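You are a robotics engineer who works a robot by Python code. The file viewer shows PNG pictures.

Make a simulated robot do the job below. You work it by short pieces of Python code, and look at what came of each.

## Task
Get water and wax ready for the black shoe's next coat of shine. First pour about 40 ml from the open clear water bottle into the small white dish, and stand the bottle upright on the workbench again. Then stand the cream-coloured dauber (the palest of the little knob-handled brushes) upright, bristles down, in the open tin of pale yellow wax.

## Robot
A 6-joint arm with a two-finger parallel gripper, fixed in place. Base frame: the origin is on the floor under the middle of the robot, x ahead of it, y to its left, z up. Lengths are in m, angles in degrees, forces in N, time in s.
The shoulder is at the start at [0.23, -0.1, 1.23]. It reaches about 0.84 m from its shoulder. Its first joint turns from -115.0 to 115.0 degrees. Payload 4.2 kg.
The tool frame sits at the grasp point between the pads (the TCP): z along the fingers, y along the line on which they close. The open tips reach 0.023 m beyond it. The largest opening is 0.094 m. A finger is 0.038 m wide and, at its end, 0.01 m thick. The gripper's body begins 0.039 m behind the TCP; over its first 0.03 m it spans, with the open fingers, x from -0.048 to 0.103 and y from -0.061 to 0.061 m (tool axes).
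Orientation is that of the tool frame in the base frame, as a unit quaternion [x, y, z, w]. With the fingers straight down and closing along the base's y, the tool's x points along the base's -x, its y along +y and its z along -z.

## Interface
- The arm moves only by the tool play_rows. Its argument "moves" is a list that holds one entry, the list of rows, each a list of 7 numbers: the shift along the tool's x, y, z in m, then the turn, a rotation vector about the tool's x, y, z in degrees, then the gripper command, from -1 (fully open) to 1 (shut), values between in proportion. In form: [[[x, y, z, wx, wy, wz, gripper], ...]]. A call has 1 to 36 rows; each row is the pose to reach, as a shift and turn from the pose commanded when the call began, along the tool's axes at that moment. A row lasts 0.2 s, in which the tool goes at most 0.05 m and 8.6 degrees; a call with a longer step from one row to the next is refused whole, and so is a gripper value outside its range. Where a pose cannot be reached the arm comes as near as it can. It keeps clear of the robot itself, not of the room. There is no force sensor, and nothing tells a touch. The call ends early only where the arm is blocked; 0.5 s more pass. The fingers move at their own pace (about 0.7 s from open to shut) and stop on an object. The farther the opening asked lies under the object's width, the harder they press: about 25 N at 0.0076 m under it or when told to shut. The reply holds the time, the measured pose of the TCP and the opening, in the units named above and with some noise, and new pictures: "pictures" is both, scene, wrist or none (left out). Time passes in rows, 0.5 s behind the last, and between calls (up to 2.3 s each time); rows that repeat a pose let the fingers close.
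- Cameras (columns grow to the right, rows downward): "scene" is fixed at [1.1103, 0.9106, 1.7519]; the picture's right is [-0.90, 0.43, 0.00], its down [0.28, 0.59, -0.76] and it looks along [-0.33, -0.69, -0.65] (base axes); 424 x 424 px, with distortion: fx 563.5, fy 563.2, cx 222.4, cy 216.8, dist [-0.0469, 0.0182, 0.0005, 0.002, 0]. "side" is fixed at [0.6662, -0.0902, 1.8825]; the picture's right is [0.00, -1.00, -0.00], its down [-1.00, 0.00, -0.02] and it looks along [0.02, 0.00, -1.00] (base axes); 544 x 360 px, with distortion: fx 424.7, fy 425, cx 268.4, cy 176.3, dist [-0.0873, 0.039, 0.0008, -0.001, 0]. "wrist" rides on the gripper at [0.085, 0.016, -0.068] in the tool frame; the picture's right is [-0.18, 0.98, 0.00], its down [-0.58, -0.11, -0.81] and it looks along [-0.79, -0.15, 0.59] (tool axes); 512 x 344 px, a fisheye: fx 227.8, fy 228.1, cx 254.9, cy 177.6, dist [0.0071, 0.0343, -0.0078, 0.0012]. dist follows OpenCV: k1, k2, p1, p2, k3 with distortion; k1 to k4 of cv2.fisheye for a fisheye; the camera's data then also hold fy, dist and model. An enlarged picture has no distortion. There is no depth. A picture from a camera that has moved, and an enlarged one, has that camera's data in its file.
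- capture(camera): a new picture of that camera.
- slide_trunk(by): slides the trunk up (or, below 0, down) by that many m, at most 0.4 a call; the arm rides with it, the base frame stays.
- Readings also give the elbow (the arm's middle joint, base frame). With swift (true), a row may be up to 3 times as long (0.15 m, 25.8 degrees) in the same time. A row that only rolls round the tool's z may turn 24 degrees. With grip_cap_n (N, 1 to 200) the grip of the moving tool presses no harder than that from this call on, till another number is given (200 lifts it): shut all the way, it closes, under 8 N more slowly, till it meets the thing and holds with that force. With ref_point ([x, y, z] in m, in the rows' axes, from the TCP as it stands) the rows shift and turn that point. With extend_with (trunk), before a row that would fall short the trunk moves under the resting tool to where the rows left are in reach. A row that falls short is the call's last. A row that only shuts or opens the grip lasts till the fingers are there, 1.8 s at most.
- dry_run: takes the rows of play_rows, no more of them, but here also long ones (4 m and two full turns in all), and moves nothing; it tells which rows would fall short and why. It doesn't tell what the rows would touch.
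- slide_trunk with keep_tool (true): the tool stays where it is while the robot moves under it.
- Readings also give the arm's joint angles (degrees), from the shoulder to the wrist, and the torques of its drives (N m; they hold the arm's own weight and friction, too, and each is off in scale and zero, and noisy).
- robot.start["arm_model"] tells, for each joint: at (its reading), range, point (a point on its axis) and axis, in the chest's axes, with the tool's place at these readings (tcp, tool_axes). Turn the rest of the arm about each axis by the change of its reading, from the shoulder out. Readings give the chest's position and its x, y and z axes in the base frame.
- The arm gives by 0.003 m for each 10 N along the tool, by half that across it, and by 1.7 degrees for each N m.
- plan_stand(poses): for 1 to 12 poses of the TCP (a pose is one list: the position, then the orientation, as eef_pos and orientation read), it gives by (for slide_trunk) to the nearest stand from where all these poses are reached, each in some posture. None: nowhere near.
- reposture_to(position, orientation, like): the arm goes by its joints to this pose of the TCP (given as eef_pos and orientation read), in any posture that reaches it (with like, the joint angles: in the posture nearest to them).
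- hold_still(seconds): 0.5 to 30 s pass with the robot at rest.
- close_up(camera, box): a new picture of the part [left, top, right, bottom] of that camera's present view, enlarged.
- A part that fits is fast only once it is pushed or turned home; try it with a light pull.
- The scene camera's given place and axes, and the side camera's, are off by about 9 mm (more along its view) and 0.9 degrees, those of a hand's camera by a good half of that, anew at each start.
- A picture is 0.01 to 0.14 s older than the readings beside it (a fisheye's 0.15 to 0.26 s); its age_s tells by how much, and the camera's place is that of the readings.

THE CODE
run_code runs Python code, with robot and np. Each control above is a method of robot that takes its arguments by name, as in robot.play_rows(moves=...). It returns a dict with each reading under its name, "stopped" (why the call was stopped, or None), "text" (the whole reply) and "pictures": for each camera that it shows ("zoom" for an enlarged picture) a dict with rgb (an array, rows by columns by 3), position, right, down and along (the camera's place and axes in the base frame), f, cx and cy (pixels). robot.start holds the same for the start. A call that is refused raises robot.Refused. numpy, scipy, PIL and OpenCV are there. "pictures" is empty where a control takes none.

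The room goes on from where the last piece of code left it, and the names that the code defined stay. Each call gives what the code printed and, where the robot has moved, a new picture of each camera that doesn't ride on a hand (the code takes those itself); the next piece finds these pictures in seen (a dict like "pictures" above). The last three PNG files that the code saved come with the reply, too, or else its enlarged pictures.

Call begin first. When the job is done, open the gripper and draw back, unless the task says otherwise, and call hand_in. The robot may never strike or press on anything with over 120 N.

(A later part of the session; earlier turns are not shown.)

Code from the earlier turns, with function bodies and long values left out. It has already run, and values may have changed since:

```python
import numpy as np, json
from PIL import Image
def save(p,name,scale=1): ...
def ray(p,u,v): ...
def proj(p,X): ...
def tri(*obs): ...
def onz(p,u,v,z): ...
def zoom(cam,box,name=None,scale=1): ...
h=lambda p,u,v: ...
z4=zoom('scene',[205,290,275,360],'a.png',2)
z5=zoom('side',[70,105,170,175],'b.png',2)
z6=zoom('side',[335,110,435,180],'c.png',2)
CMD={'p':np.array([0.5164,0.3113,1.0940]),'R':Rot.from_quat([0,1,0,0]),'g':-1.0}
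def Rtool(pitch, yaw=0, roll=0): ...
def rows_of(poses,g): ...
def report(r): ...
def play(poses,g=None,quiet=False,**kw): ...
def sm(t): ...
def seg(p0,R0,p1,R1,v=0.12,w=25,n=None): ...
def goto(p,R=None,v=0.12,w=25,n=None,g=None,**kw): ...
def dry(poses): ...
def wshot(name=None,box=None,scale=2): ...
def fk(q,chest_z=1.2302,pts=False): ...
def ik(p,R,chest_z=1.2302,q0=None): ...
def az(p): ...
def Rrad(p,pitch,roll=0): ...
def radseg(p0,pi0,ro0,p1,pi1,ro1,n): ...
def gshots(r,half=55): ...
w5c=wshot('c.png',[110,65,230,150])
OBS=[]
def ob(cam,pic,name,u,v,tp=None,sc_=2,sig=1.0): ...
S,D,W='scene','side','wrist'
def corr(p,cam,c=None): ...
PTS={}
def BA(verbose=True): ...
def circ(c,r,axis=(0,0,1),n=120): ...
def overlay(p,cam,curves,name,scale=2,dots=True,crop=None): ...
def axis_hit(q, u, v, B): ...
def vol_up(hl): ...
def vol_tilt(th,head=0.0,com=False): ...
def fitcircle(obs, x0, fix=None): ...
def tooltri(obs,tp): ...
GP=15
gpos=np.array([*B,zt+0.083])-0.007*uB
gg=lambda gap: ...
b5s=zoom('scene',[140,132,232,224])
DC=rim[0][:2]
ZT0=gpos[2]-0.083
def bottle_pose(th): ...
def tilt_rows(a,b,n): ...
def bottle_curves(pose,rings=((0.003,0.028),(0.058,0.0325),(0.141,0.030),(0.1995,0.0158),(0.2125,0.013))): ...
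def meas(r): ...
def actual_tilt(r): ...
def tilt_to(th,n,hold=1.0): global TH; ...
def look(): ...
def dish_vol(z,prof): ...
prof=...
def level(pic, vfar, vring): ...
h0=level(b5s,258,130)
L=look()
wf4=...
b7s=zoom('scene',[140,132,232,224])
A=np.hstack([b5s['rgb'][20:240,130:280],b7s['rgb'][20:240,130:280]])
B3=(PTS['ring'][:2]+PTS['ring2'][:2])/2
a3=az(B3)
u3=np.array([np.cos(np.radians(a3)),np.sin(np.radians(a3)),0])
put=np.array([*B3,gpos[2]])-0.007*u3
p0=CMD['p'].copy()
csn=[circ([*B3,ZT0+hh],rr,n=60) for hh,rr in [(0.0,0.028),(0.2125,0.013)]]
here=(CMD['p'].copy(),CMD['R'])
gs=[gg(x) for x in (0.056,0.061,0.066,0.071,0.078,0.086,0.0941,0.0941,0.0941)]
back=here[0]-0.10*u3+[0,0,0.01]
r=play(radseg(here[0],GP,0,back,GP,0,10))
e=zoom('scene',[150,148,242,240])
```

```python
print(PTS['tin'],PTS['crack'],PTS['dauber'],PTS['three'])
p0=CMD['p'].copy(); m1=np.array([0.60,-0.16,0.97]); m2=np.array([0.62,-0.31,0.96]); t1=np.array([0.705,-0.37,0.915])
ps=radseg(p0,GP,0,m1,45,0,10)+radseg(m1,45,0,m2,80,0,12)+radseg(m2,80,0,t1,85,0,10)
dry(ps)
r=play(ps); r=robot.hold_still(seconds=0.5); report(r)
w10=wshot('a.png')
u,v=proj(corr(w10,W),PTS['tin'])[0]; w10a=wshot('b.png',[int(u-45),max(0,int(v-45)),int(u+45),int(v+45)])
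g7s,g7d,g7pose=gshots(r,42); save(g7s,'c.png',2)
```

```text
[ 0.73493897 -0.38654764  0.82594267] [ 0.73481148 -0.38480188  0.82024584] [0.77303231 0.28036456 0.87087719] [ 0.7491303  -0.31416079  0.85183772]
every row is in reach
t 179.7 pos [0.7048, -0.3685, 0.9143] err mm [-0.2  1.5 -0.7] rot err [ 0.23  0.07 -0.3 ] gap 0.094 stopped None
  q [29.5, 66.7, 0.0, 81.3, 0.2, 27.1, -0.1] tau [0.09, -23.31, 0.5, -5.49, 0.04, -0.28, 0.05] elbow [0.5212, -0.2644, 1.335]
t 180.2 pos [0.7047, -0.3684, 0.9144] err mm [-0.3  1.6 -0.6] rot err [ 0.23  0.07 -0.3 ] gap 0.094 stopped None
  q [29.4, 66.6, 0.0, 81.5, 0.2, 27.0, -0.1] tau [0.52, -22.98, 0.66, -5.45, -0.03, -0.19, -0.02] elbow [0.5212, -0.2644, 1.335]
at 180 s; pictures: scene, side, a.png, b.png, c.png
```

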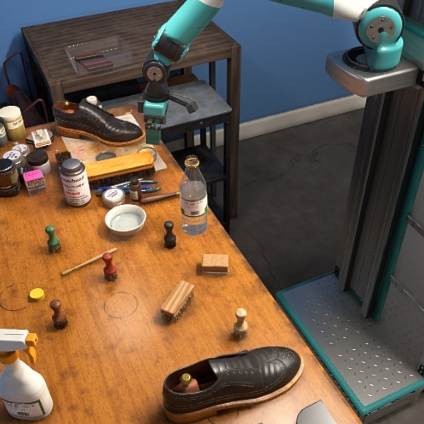

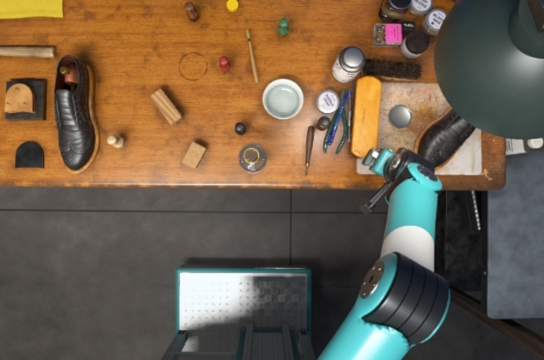

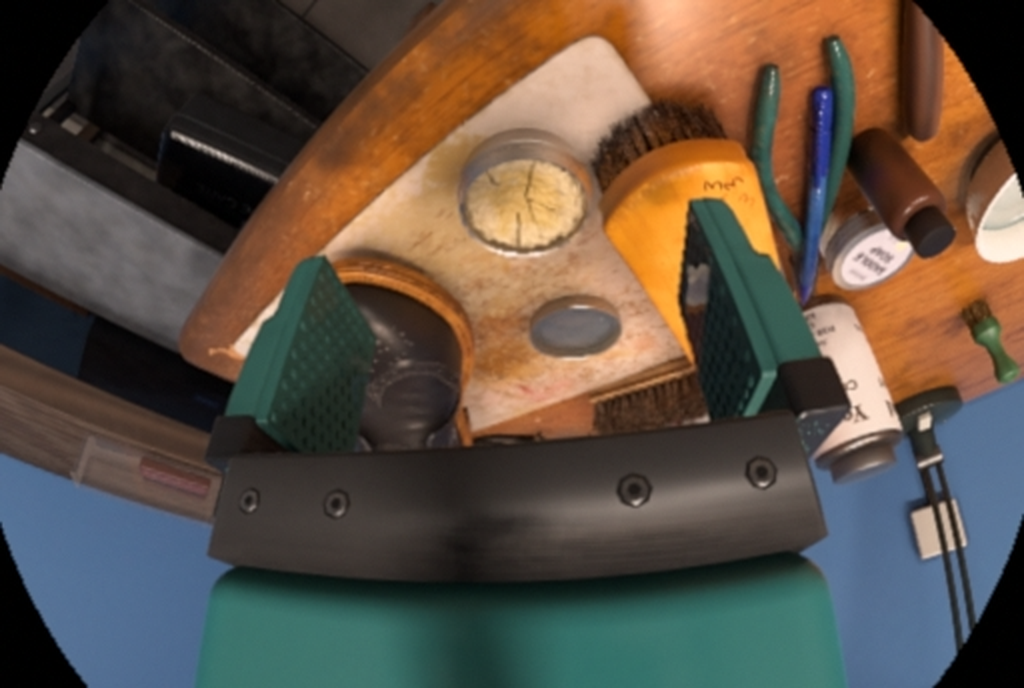

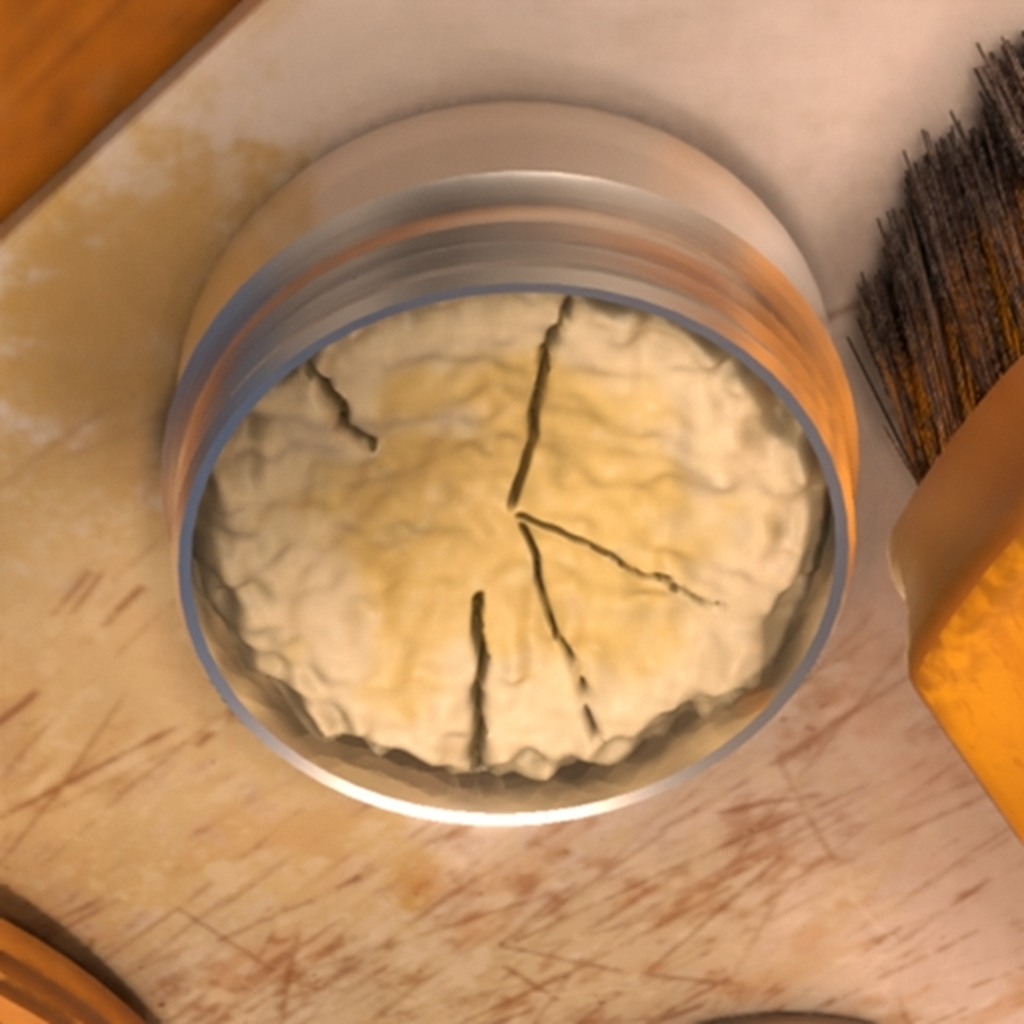

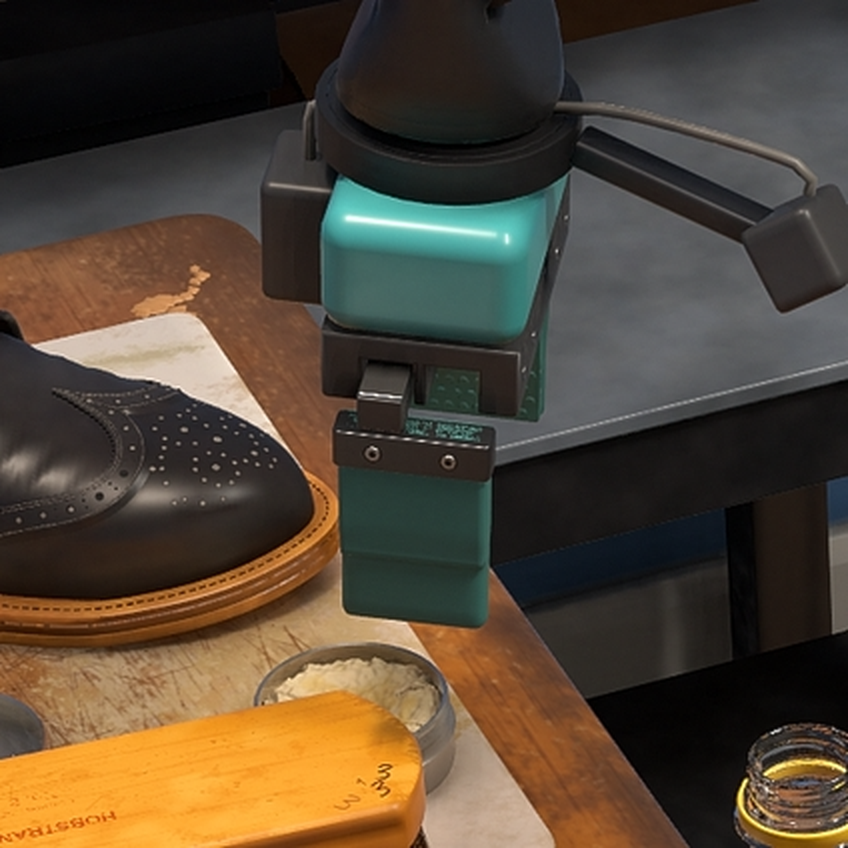

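```python
ob(W,w10a,'crack',514,511,sig=2.5)
for n,a,b,c in [('c1',(555,484),(478,593),(414,638)),('c2',(539,558),(375,446),(369,578)),('c3',(494,437),(715,604),(484,655)),('c4',(557,415),(595,735),(456,695))]:
    ob(D,z6,n,*a); ob(W,w10a,n,*b,sig=2.5); ob(W,w5c,n,*c)
ob(S,g7s,'G_fa',372,453,g7pose); ob(S,g7s,'G_fb',448,461,g7pose)
BA(False); zt=PTS['zt']
for n in('crack','c1','c2','c3','c4','tin'): print(n,PTS[n].round(4))
tr=fitcircle([(W,w10a,[(186,560),(841,540),(520,289),(500,819),(280,378),(760,718)]),(D,z6,[(645,495),(537,388),(540,603)]),(S,g7s,[(256,700),(360,646),(447,700)])],[0.735,-0.386,0.826,0.025]); print(tr)
p0=CMD['p'].copy(); m2=np.array([0.60,-0.30,1.0]); m3=np.array([0.58,-0.06,1.02]); m4=np.array([0.60,0.16,1.0]); 
DP=70
dv=np.array([0.735,0.255,0.93])
ps=radseg(p0,85,0,m2,80,0,8)+radseg(m2,80,0,m3,75,0,10)
ps2=radseg(m3,75,0,m4,DP,0,10)+radseg(m4,DP,0,dv,DP,0,10)
dry((ps+ps2)[::2])
print(ik(np.array([0.773,0.28,0.865]),Rrad([0.773,0.28],DP)))
r=play(ps); r=play(ps2); r=robot.hold_still(seconds=0.5); report(r)
w11=wshot('a.png')
u,v=proj(corr(w11,W),PTS['dauber']-[0,0,0.025])[0]; w11a=wshot('b.png',[int(u-55),max(0,int(v-55)),int(u+55),int(v+55)])
g8s=zoom('scene',[195,240,305,350],'c.png',2); g8pose=meas(r)
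```

```text
scene [-5.5  3.1  6.3] [-0.72  0.   -0.12]
side [-2.8  1.9  6.8] [ 0.14  0.48 -0.24]
wrist [0.6 0.7 1.9] [ 0.11 -0.18  0.13]
table 0.7992 +- 0.0008
crack [ 0.7342 -0.3848  0.8205]
c1 [ 0.738  -0.3921  0.8219]
c2 [ 0.7194 -0.3874  0.8248]
c3 [ 0.7485 -0.3761  0.8258]
c4 [ 0.7545 -0.3921  0.8253]
tin [ 0.7344 -0.3863  0.8262]
(array([ 0.7349, -0.3862,  0.828 ,  0.0264]), array([ 0.3, -0.2, -0.1,  1.2, -0.8, -0.2, -0.1, -0.6,  0.5, -0.3, -3.4,
        3.6]))
every row is in reach
(array([-34.9,  86.1,   0. ,  47.2,   0. ,  26.7,   0. ]), 0.0)
t 184.3 pos [0.5781, -0.0598, 1.0189] err mm [-1.9  0.2 -1.1] rot err [-0.09  0.03 -0.13] gap 0.094 stopped None
  q [-6.6, 35.5, 0.0, 137.7, 0.0, -8.3, 0.0] tau [0.57, -14.73, 0.18, -2.72, -0.2, -0.3, -0.02] elbow [0.4615, -0.072, 1.495]
t 188.7 pos [0.734, 0.2559, 0.9301] err mm [-1.   0.9  0.1] rot err [0.12 0.22 0.2 ] gap 0.094 stopped None
  q [-35.2, 68.9, 0.0, 73.9, 0.2, 17.3, 0.2] tau [0.81, -23.7, 0.07, -6.61, -0.06, -0.5, 0.04] elbow [0.5065, 0.0964, 1.3232]
t 189.2 pos [0.7341, 0.2563, 0.9301] err mm [-0.9  1.3  0.1] rot err [0.12 0.22 0.2 ] gap 0.094 stopped None
  q [-35.3, 68.9, 0.0, 73.9, 0.2, 17.3, 0.3] tau [0.17, -23.57, 0.42, -6.34, -0.05, -0.56, 0.03] elbow [0.5065, 0.0964, 1.3232]
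at 189 s; pictures: scene, side, a.png, b.png, c.png
```

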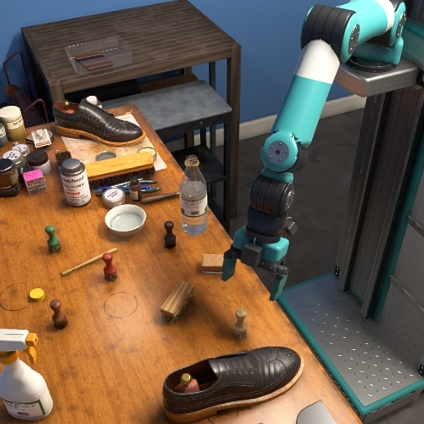

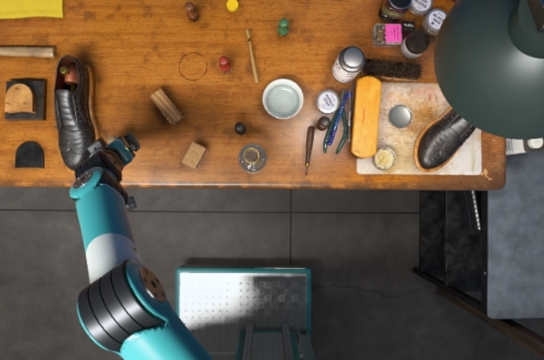

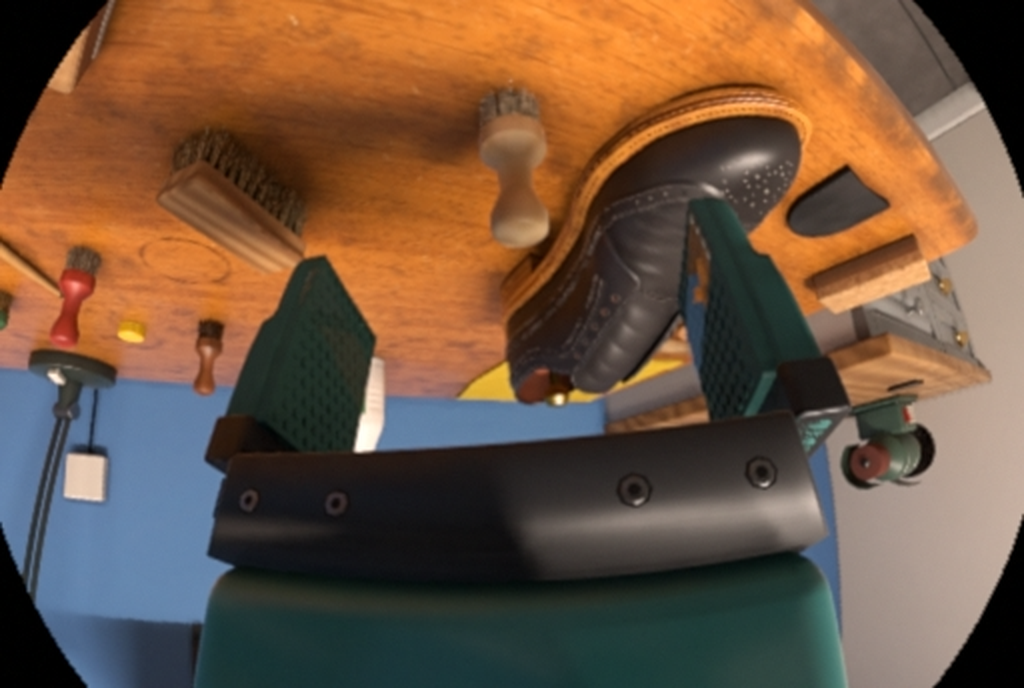

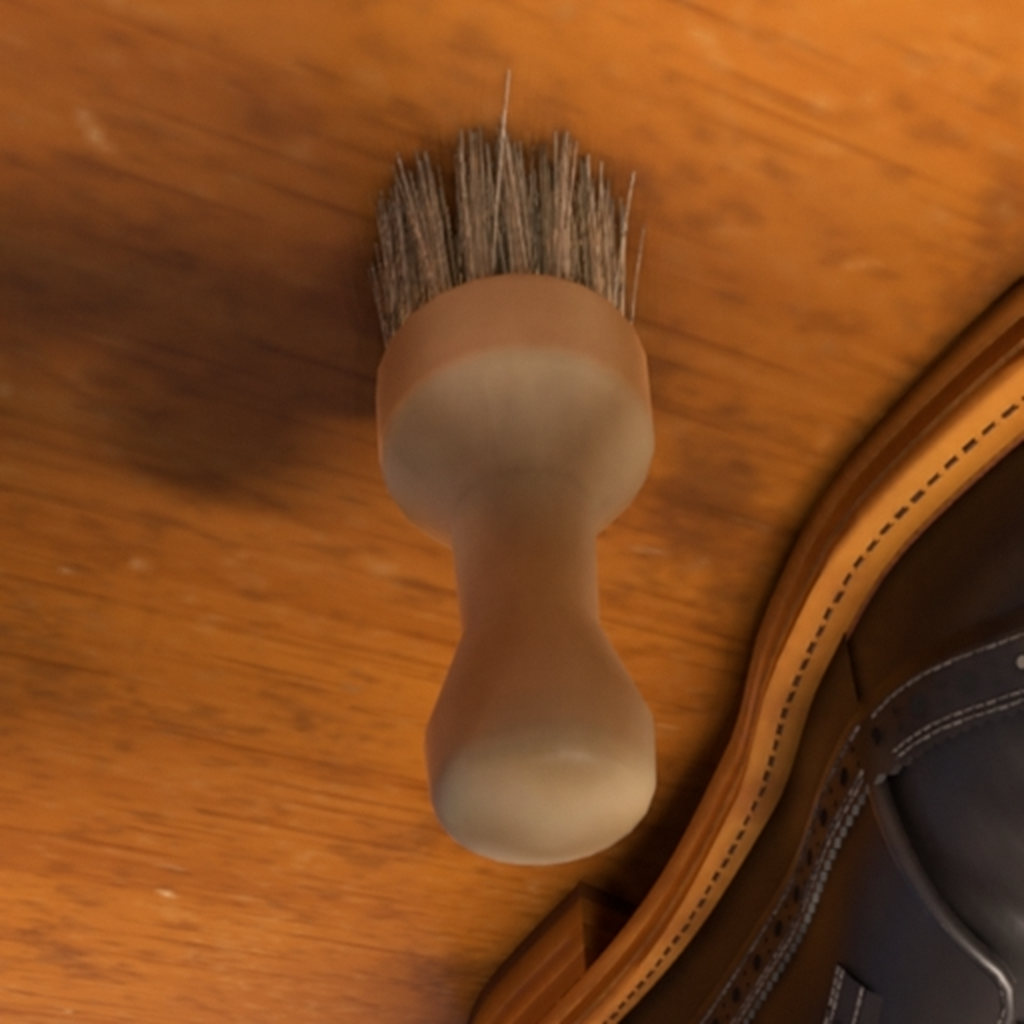

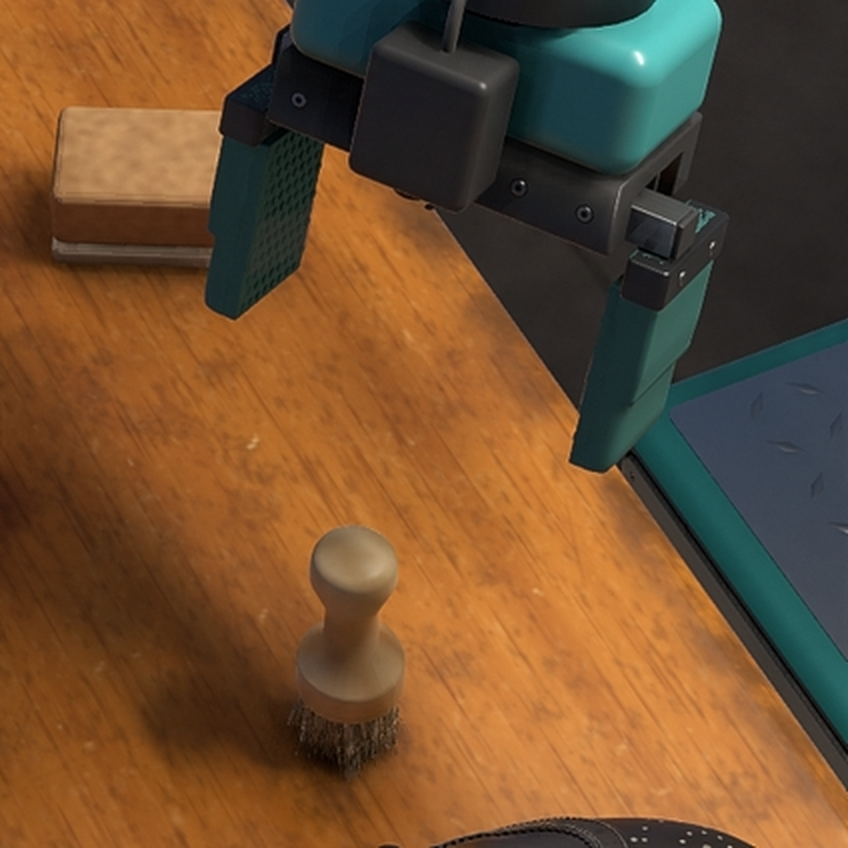

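```python
for n,u,v in [('G_mo',298,100),('G_pi',519,187),('G_po',585,213),('G_fa',682,279),('G_fb',713,248)]: ob(S,g8s,n,u,v,g8pose)
ob(W,w11a,'T_s3',92,131,sig=3); ob(S,g8s,'T_s3',263,614); ob(S,g8s,'T_s2',253,442); ob(W,w11,'T_s2',294,20)
OBS[:]=[o for o in OBS if o[2]!='dauber']
ob(S,z4,'knob',436,290,sig=1.5); ob(D,z5,'knob',467,364,sig=1.5); ob(S,g8s,'knob',354,571,sig=1.5); ob(W,w11a,'knob',541,760,sig=4)
ob(S,z4,'dsh',430,432,sig=1.5); ob(D,z5,'dsh',525,382,sig=1.5); ob(W,w11a,'dsh',517,450,sig=4); ob(S,g8s,'dsh',350,660,sig=1.5)
BA(False); zt=PTS['zt']; print(PTS['knob'],PTS['dsh'])
DA=(PTS['knob'][:2]+PTS['dsh'][:2])/2
q=corr(w11a,W)
for uv in [(426,750),(655,750),(455,560),(596,560),(378,420),(653,430),(372,270),(635,260)]: print(uv,axis_hit(q,*uv,DA))
dc=lambda c,z0:[circ([*c,z0+hh],rr,n=40) for hh,rr in[(0,0.0135),(0.0185,0.0135),(0.028,0.0138),(0.062,0.0105),(0.070,0.003)]]
overlay(w11a,W,dc(DA,zt),'a.png'); overlay(g8s,S,dc(DA,zt),'b.png')
```

```text
scene [-5.2  4.7  3.2] [-0.65  0.02 -0.22]
side [-0.5  2.5  5.5] [ 0.15  0.33 -0.28]
wrist [ 0.2 -0.1  0.9] [-0.02 -0.08  0.25]
table 0.7995 +- 0.0006
[0.77217033 0.28195082 0.86607131] [0.77203244 0.28165125 0.8284565 ]
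(426, 750) (-0.0117, 0.0653)
(655, 750) (0.0109, 0.0677)
(455, 560) (-0.0075, 0.0428)
(596, 560) (0.007, 0.0445)
(378, 420) (-0.0147, 0.0251)
(653, 430) (0.0141, 0.03)
(372, 270) (-0.0144, 0.005)
(635, 260) (0.0142, 0.0075)
at 189 s; pictures: a.png, b.png
```

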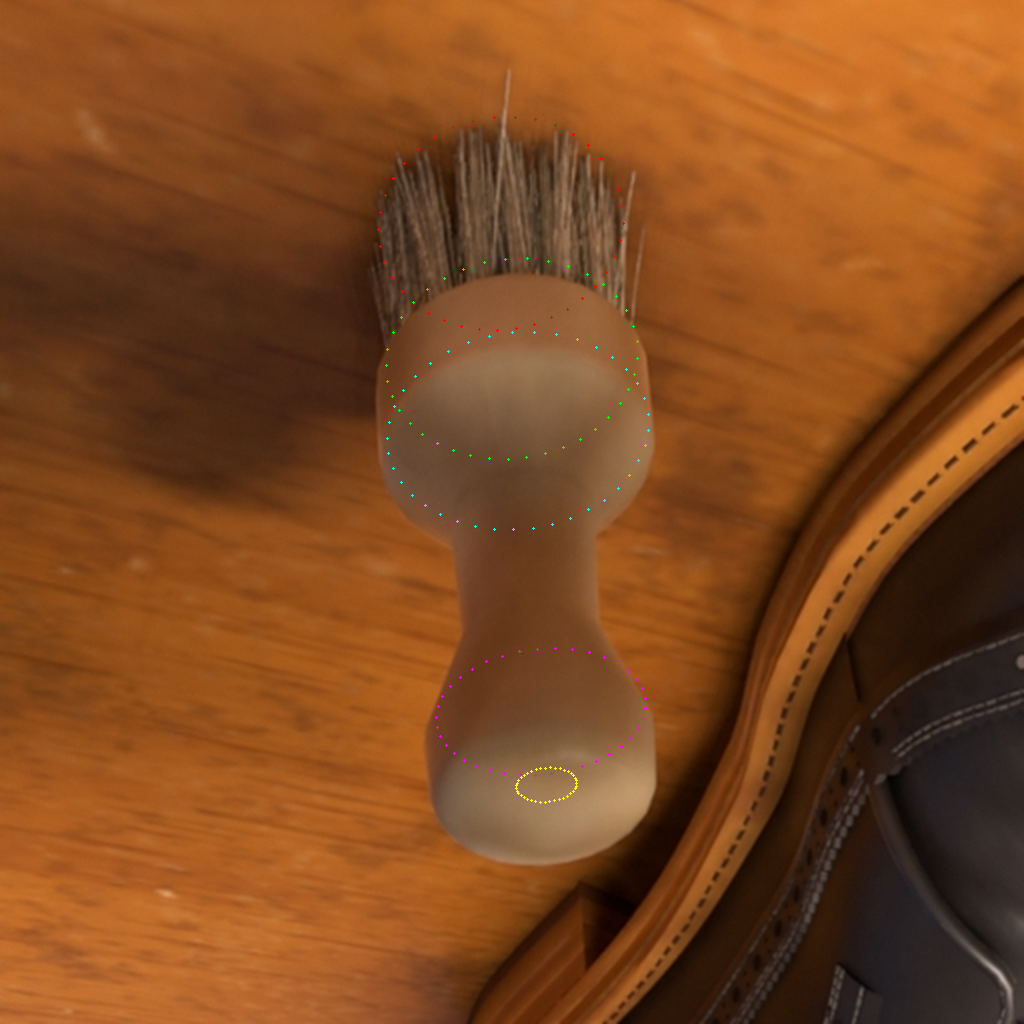

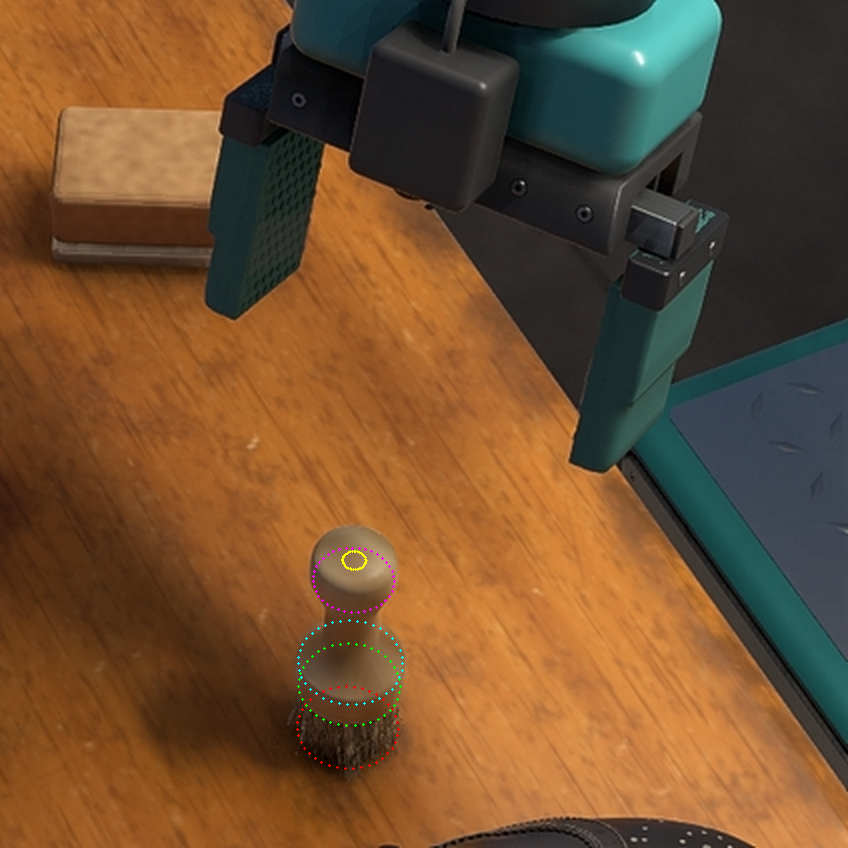

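```python
KN=np.array([*DA,zt+0.0655]); Rd=Rrad(DA,DP); dpos=KN-0.005*Rd.apply([0,0,1])
p0=CMD['p'].copy(); above=dpos+[0,0,0.05]
r=play(radseg(p0,DP,0,above,DP,0,8),gg(0.046))
w12=wshot(); overlay(w12,W,dc(DA,zt),'a.png')
r=play(radseg(above,DP,0,dpos,DP,0,10)); r=robot.hold_still(seconds=0.5); report(r)
w13=wshot(None,[205,85,315,215]); overlay(w13,W,dc(DA,zt),'b.png')
e=zoom('scene',[200,275,280,355]); overlay(e,S,dc(DA,zt),'c.png')
```

```text
t 191.0 pos [0.7698, 0.2797, 0.9203] err mm [-0.9 -1.1  0.6] rot err [-0.09  0.16  0.18] gap 0.046 stopped None
  q [-35.1, 77.3, 0.0, 55.9, 0.0, 27.0, 0.2] tau [0.65, -25.47, 0.36, -6.97, -0.2, -0.43, -0.09] elbow [0.5149, 0.1019, 1.2718]
t 193.3 pos [0.772, 0.2807, 0.8703] err mm [ 1.3 -0.1  0.6] rot err [-0.09  0.16  0.18] gap 0.046 stopped None
  q [-35.1, 85.2, 0.0, 48.4, 0.0, 26.6, 0.2] tau [-0.08, -23.93, 0.82, -7.67, -0.02, -0.45, 0.05] elbow [0.5173, 0.1012, 1.22]
t 193.8 pos [0.7718, 0.2809, 0.87] err mm [1.1 0.1 0.3] rot err [-0.09  0.16  0.18] gap 0.046 stopped None
  q [-35.1, 85.2, 0.0, 48.3, 0.0, 26.6, 0.2] tau [0.68, -25.29, 0.25, -7.64, -0.07, -0.53, -0.01] elbow [0.5173, 0.1012, 1.22]
at 194 s; pictures: scene, side, a.png, b.png, c.png
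```

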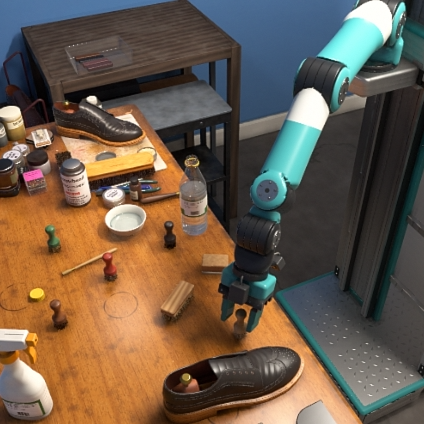

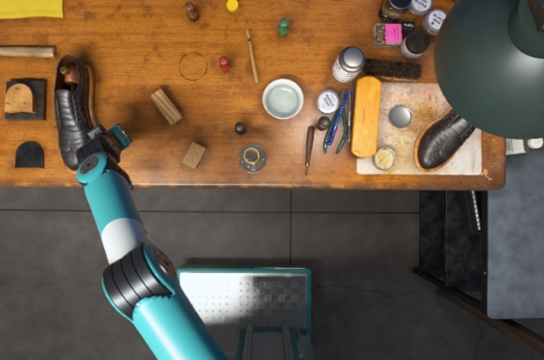

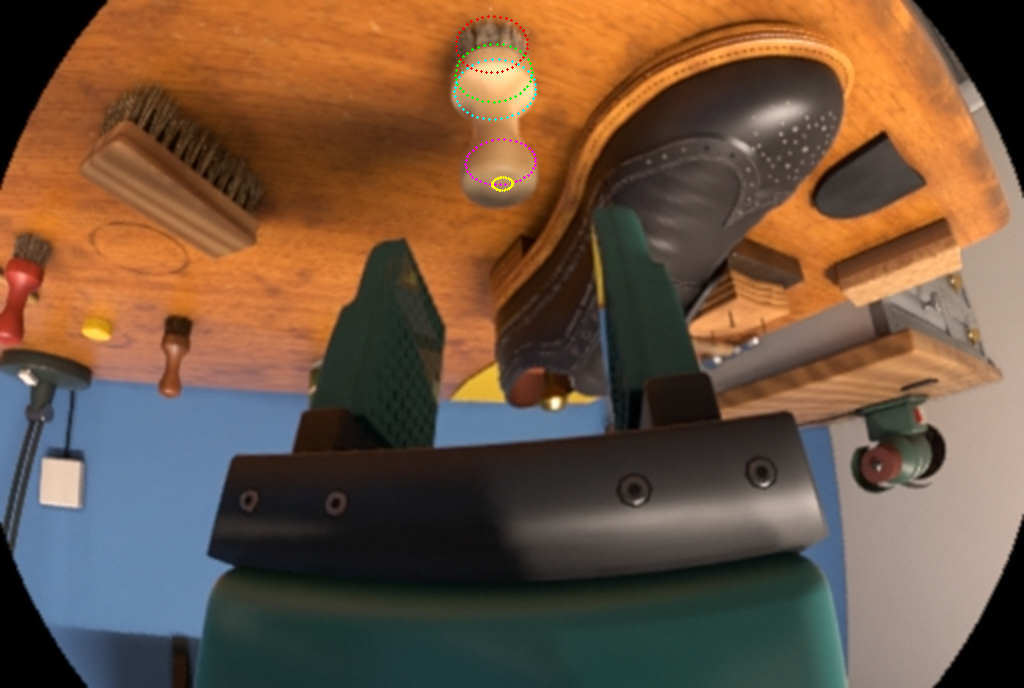

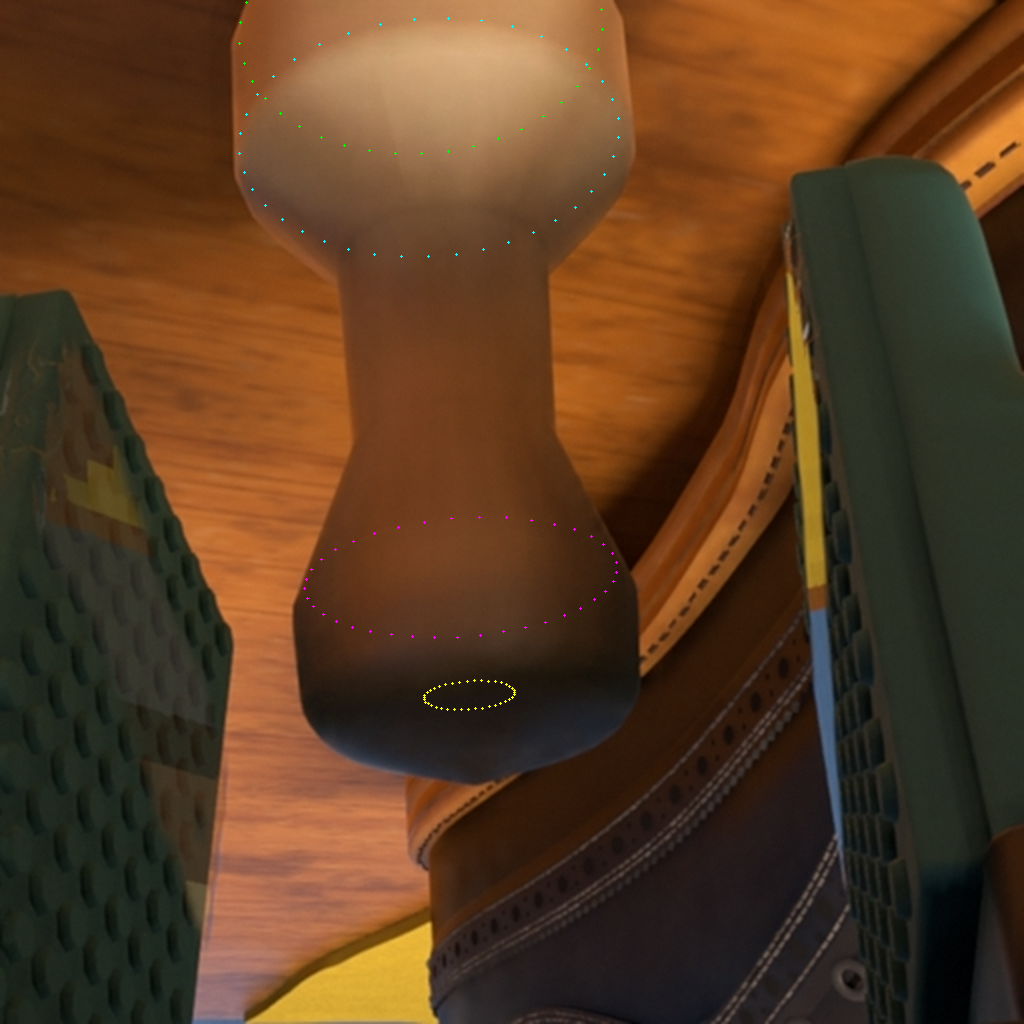

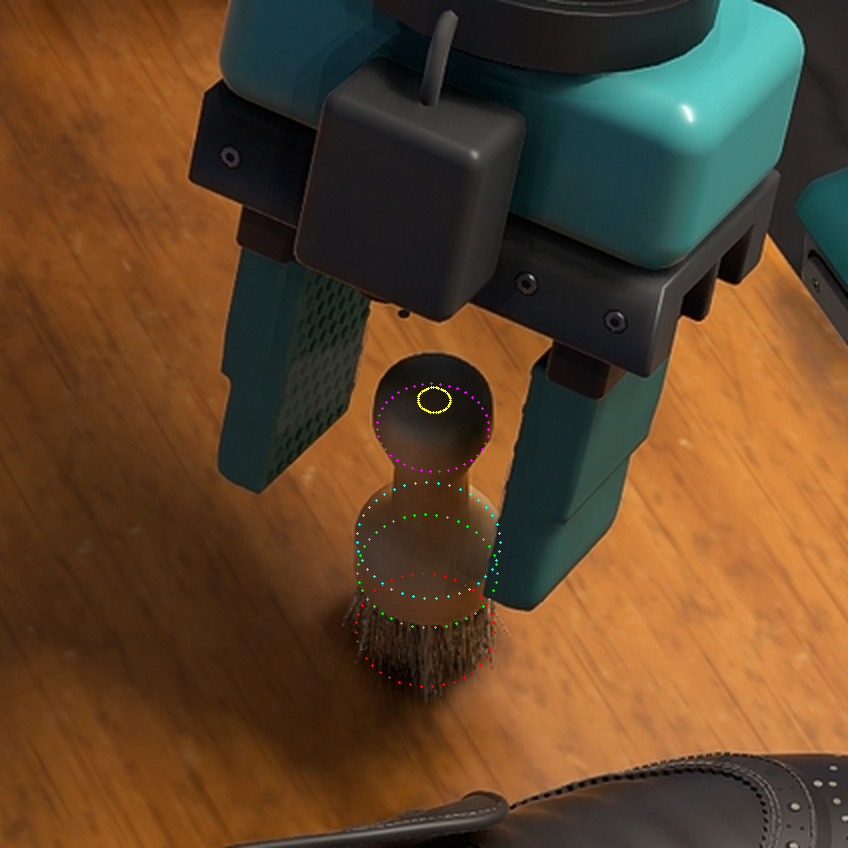

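```python
here=(CMD['p'].copy(),CMD['R'])
gs=[gg(x) for x in (0.039,0.033,0.029,0.025,0.021,0.017,0.012,0.012,0.012)]
r=play([here]*len(gs),gs,grip_cap_n=12)
dg_pose=meas(r); dg_cmd=here
w14=wshot(None,[195,45,325,215]); overlay(w14,W,dc(DA,zt),'a.png')
r=play(radseg(here[0],DP,0,here[0]+[0,0,0.06],DP,0,8)); r=robot.hold_still(seconds=0.5); report(r)
def dcur(pose): return [pose[0]+pose[1].apply(dg_pose[1].inv().apply(c-dg_pose[0])) for c in dc(DA,zt)]
w15=wshot(None,[195,45,325,215]); overlay(w15,W,dcur(meas(r)),'b.png')
e=zoom('scene',[200,255,290,345]); overlay(e,S,dcur(meas(r)),'c.png')
```

```text
t 196.2 pos [0.7721, 0.2811, 0.8704] err mm [1.4 0.3 0.7] rot err [-0.09  0.16  0.18] gap 0.0219 stopped None
  q [-35.1, 85.2, 0.0, 48.2, 0.0, 26.7, 0.2] tau [0.89, -24.81, 0.24, -7.25, -0.04, -0.49, 0.0] elbow [0.5173, 0.1012, 1.22]
t 198.3 pos [0.7711, 0.2815, 0.9308] err mm [0.4 0.7 1.1] rot err [-0.09  0.16  0.18] gap 0.0219 stopped None
  q [-35.1, 75.9, 0.0, 56.6, 0.0, 27.5, 0.2] tau [0.5, -25.0, -0.06, -7.15, -0.06, -0.58, 0.04] elbow [0.517, 0.1009, 1.281]
t 198.8 pos [0.7711, 0.2816, 0.9308] err mm [0.4 0.8 1.1] rot err [-0.09  0.16  0.18] gap 0.0219 stopped None
  q [-35.1, 75.9, 0.0, 56.6, 0.0, 27.5, 0.2] tau [0.18, -25.11, -0.23, -7.42, -0.04, -0.53, 0.04] elbow [0.517, 0.1009, 1.281]
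at 199 s; pictures: scene, side, a.png, b.png, c.png
```

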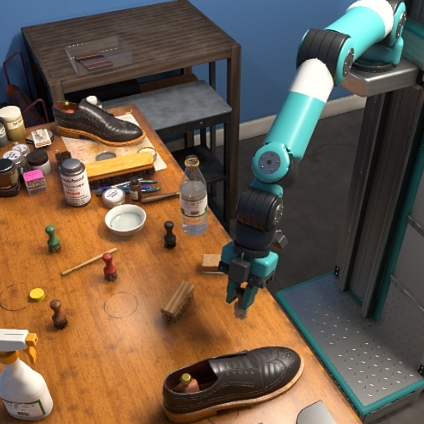

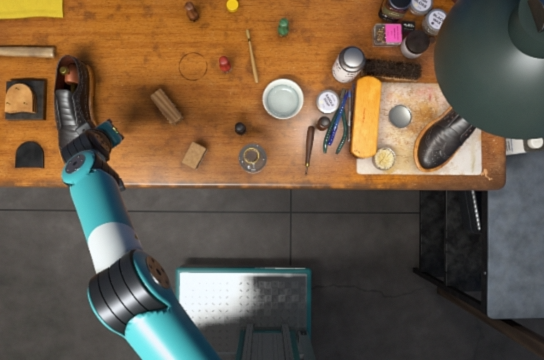

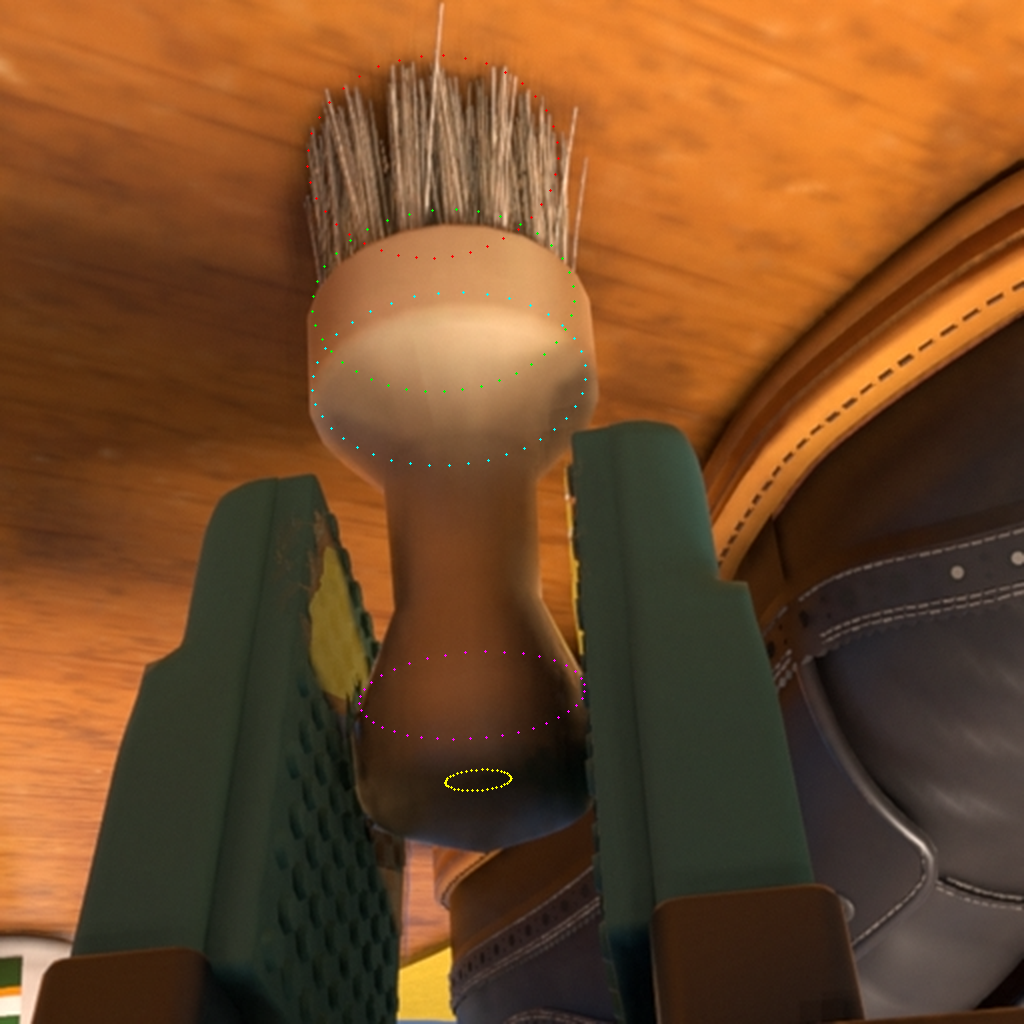

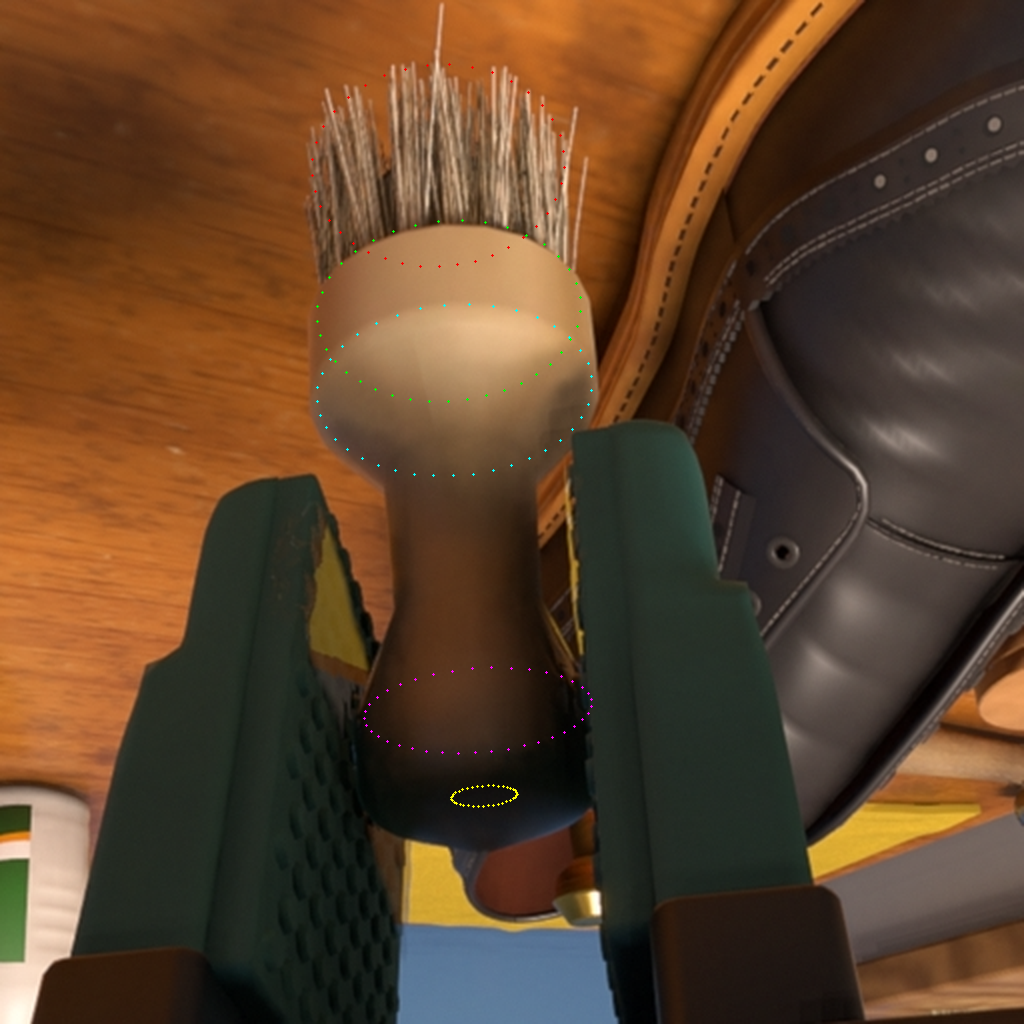

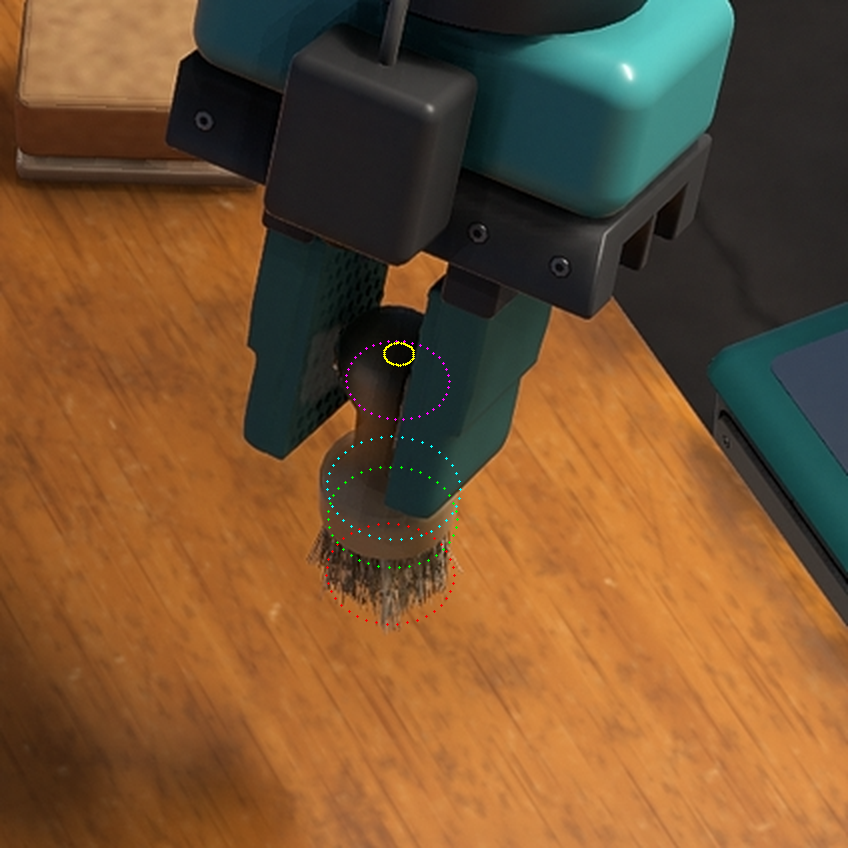

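```python
tr=fitcircle([(W,w10a,[(186,560),(841,540),(520,289),(500,819),(280,378),(760,718)]),(D,z6,[(645,495),(537,388),(540,603)]),(S,g7s,[(256,700),(360,646),(447,700)])],[0.735,-0.386,0.826,0.025]); print(tr, [PTS[n].round(4) for n in ('crack','c1','c2','c3','c4')])
TC=tr[0][:2]
Rt=Rrad(TC,DP)
def tin_tcp(zb,xy=None): return np.array([*(TC if xy is None else xy),zb+0.0655])-0.005*Rt.apply([0,0,1])
p0=CMD['p'].copy(); m4=np.array([0.63,0.18,1.0]); m3=np.array([0.595,-0.06,1.0]); m2=np.array([0.62,-0.29,0.99]); t2=tin_tcp(0.865)
ps=radseg(p0,DP,0,m4,DP,0,10)+radseg(m4,DP,0,m3,DP,0,12); ps2=radseg(m3,DP,0,m2,DP,0,12)+radseg(m2,DP,0,t2,DP,0,12)
dry((ps+ps2)[1::2])
r=play(ps); r=play(ps2); r=robot.hold_still(seconds=0.5); report(r)
tinc=[circ(tr[0][:3],tr[0][3],n=70)]
w16=wshot(); overlay(w16,W,tinc+dcur(meas(r)),'a.png')
e=zoom('scene',[110,105,190,185]); overlay(e,S,tinc+dcur(meas(r)),'b.png')
e2=zoom('side',[345,125,435,190]); overlay(e2,D,tinc+dcur(meas(r)),'c.png')
```

```text
(array([ 0.7346, -0.3858,  0.8276,  0.0266]), array([ 0. , -0.4,  0.2,  1.1, -0.5, -0.2, -0.2, -0.6,  0.1,  0.1, -2.2,
        2.5])) [array([ 0.7341, -0.3845,  0.82  ]), array([ 0.7378, -0.3919,  0.8214]), array([ 0.7192, -0.3872,  0.8242]), array([ 0.7483, -0.3758,  0.8252]), array([ 0.7544, -0.3918,  0.825 ])]
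every row is in reach
t 203.6 pos [0.5947, -0.0602, 0.9996] err mm [-0.3 -0.2 -0.4] rot err [-0.09  0.03 -0.08] gap 0.0219 stopped None
  q [-6.0, 40.1, 0.0, 136.9, -0.2, -17.0, -0.3] tau [0.64, -15.08, 0.14, -2.81, 0.01, -0.49, 0.04] elbow [0.4798, -0.0753, 1.4739]
t 208.7 pos [0.732, -0.3852, 0.9366] err mm [-1.1 -0.2  1.4] rot err [-0.15 -0.08  0.13] gap 0.0219 stopped None
  q [29.7, 63.6, 0.0, 86.2, -0.1, 10.2, 0.0] tau [0.73, -22.02, 0.08, -5.61, -0.17, -0.49, -0.01] elbow [0.5132, -0.264, 1.3547]
t 209.2 pos [0.7318, -0.385, 0.9365] err mm [-1.3 -0.   1.3] rot err [-0.15 -0.08  0.13] gap 0.0219 stopped None
  q [29.7, 63.6, 0.0, 86.2, -0.1, 10.1, 0.0] tau [0.63, -23.02, 0.28, -5.35, -0.12, -0.54, 0.01] elbow [0.5132, -0.264, 1.3547]
at 209 s; pictures: scene, side, a.png, b.png, c.png
```

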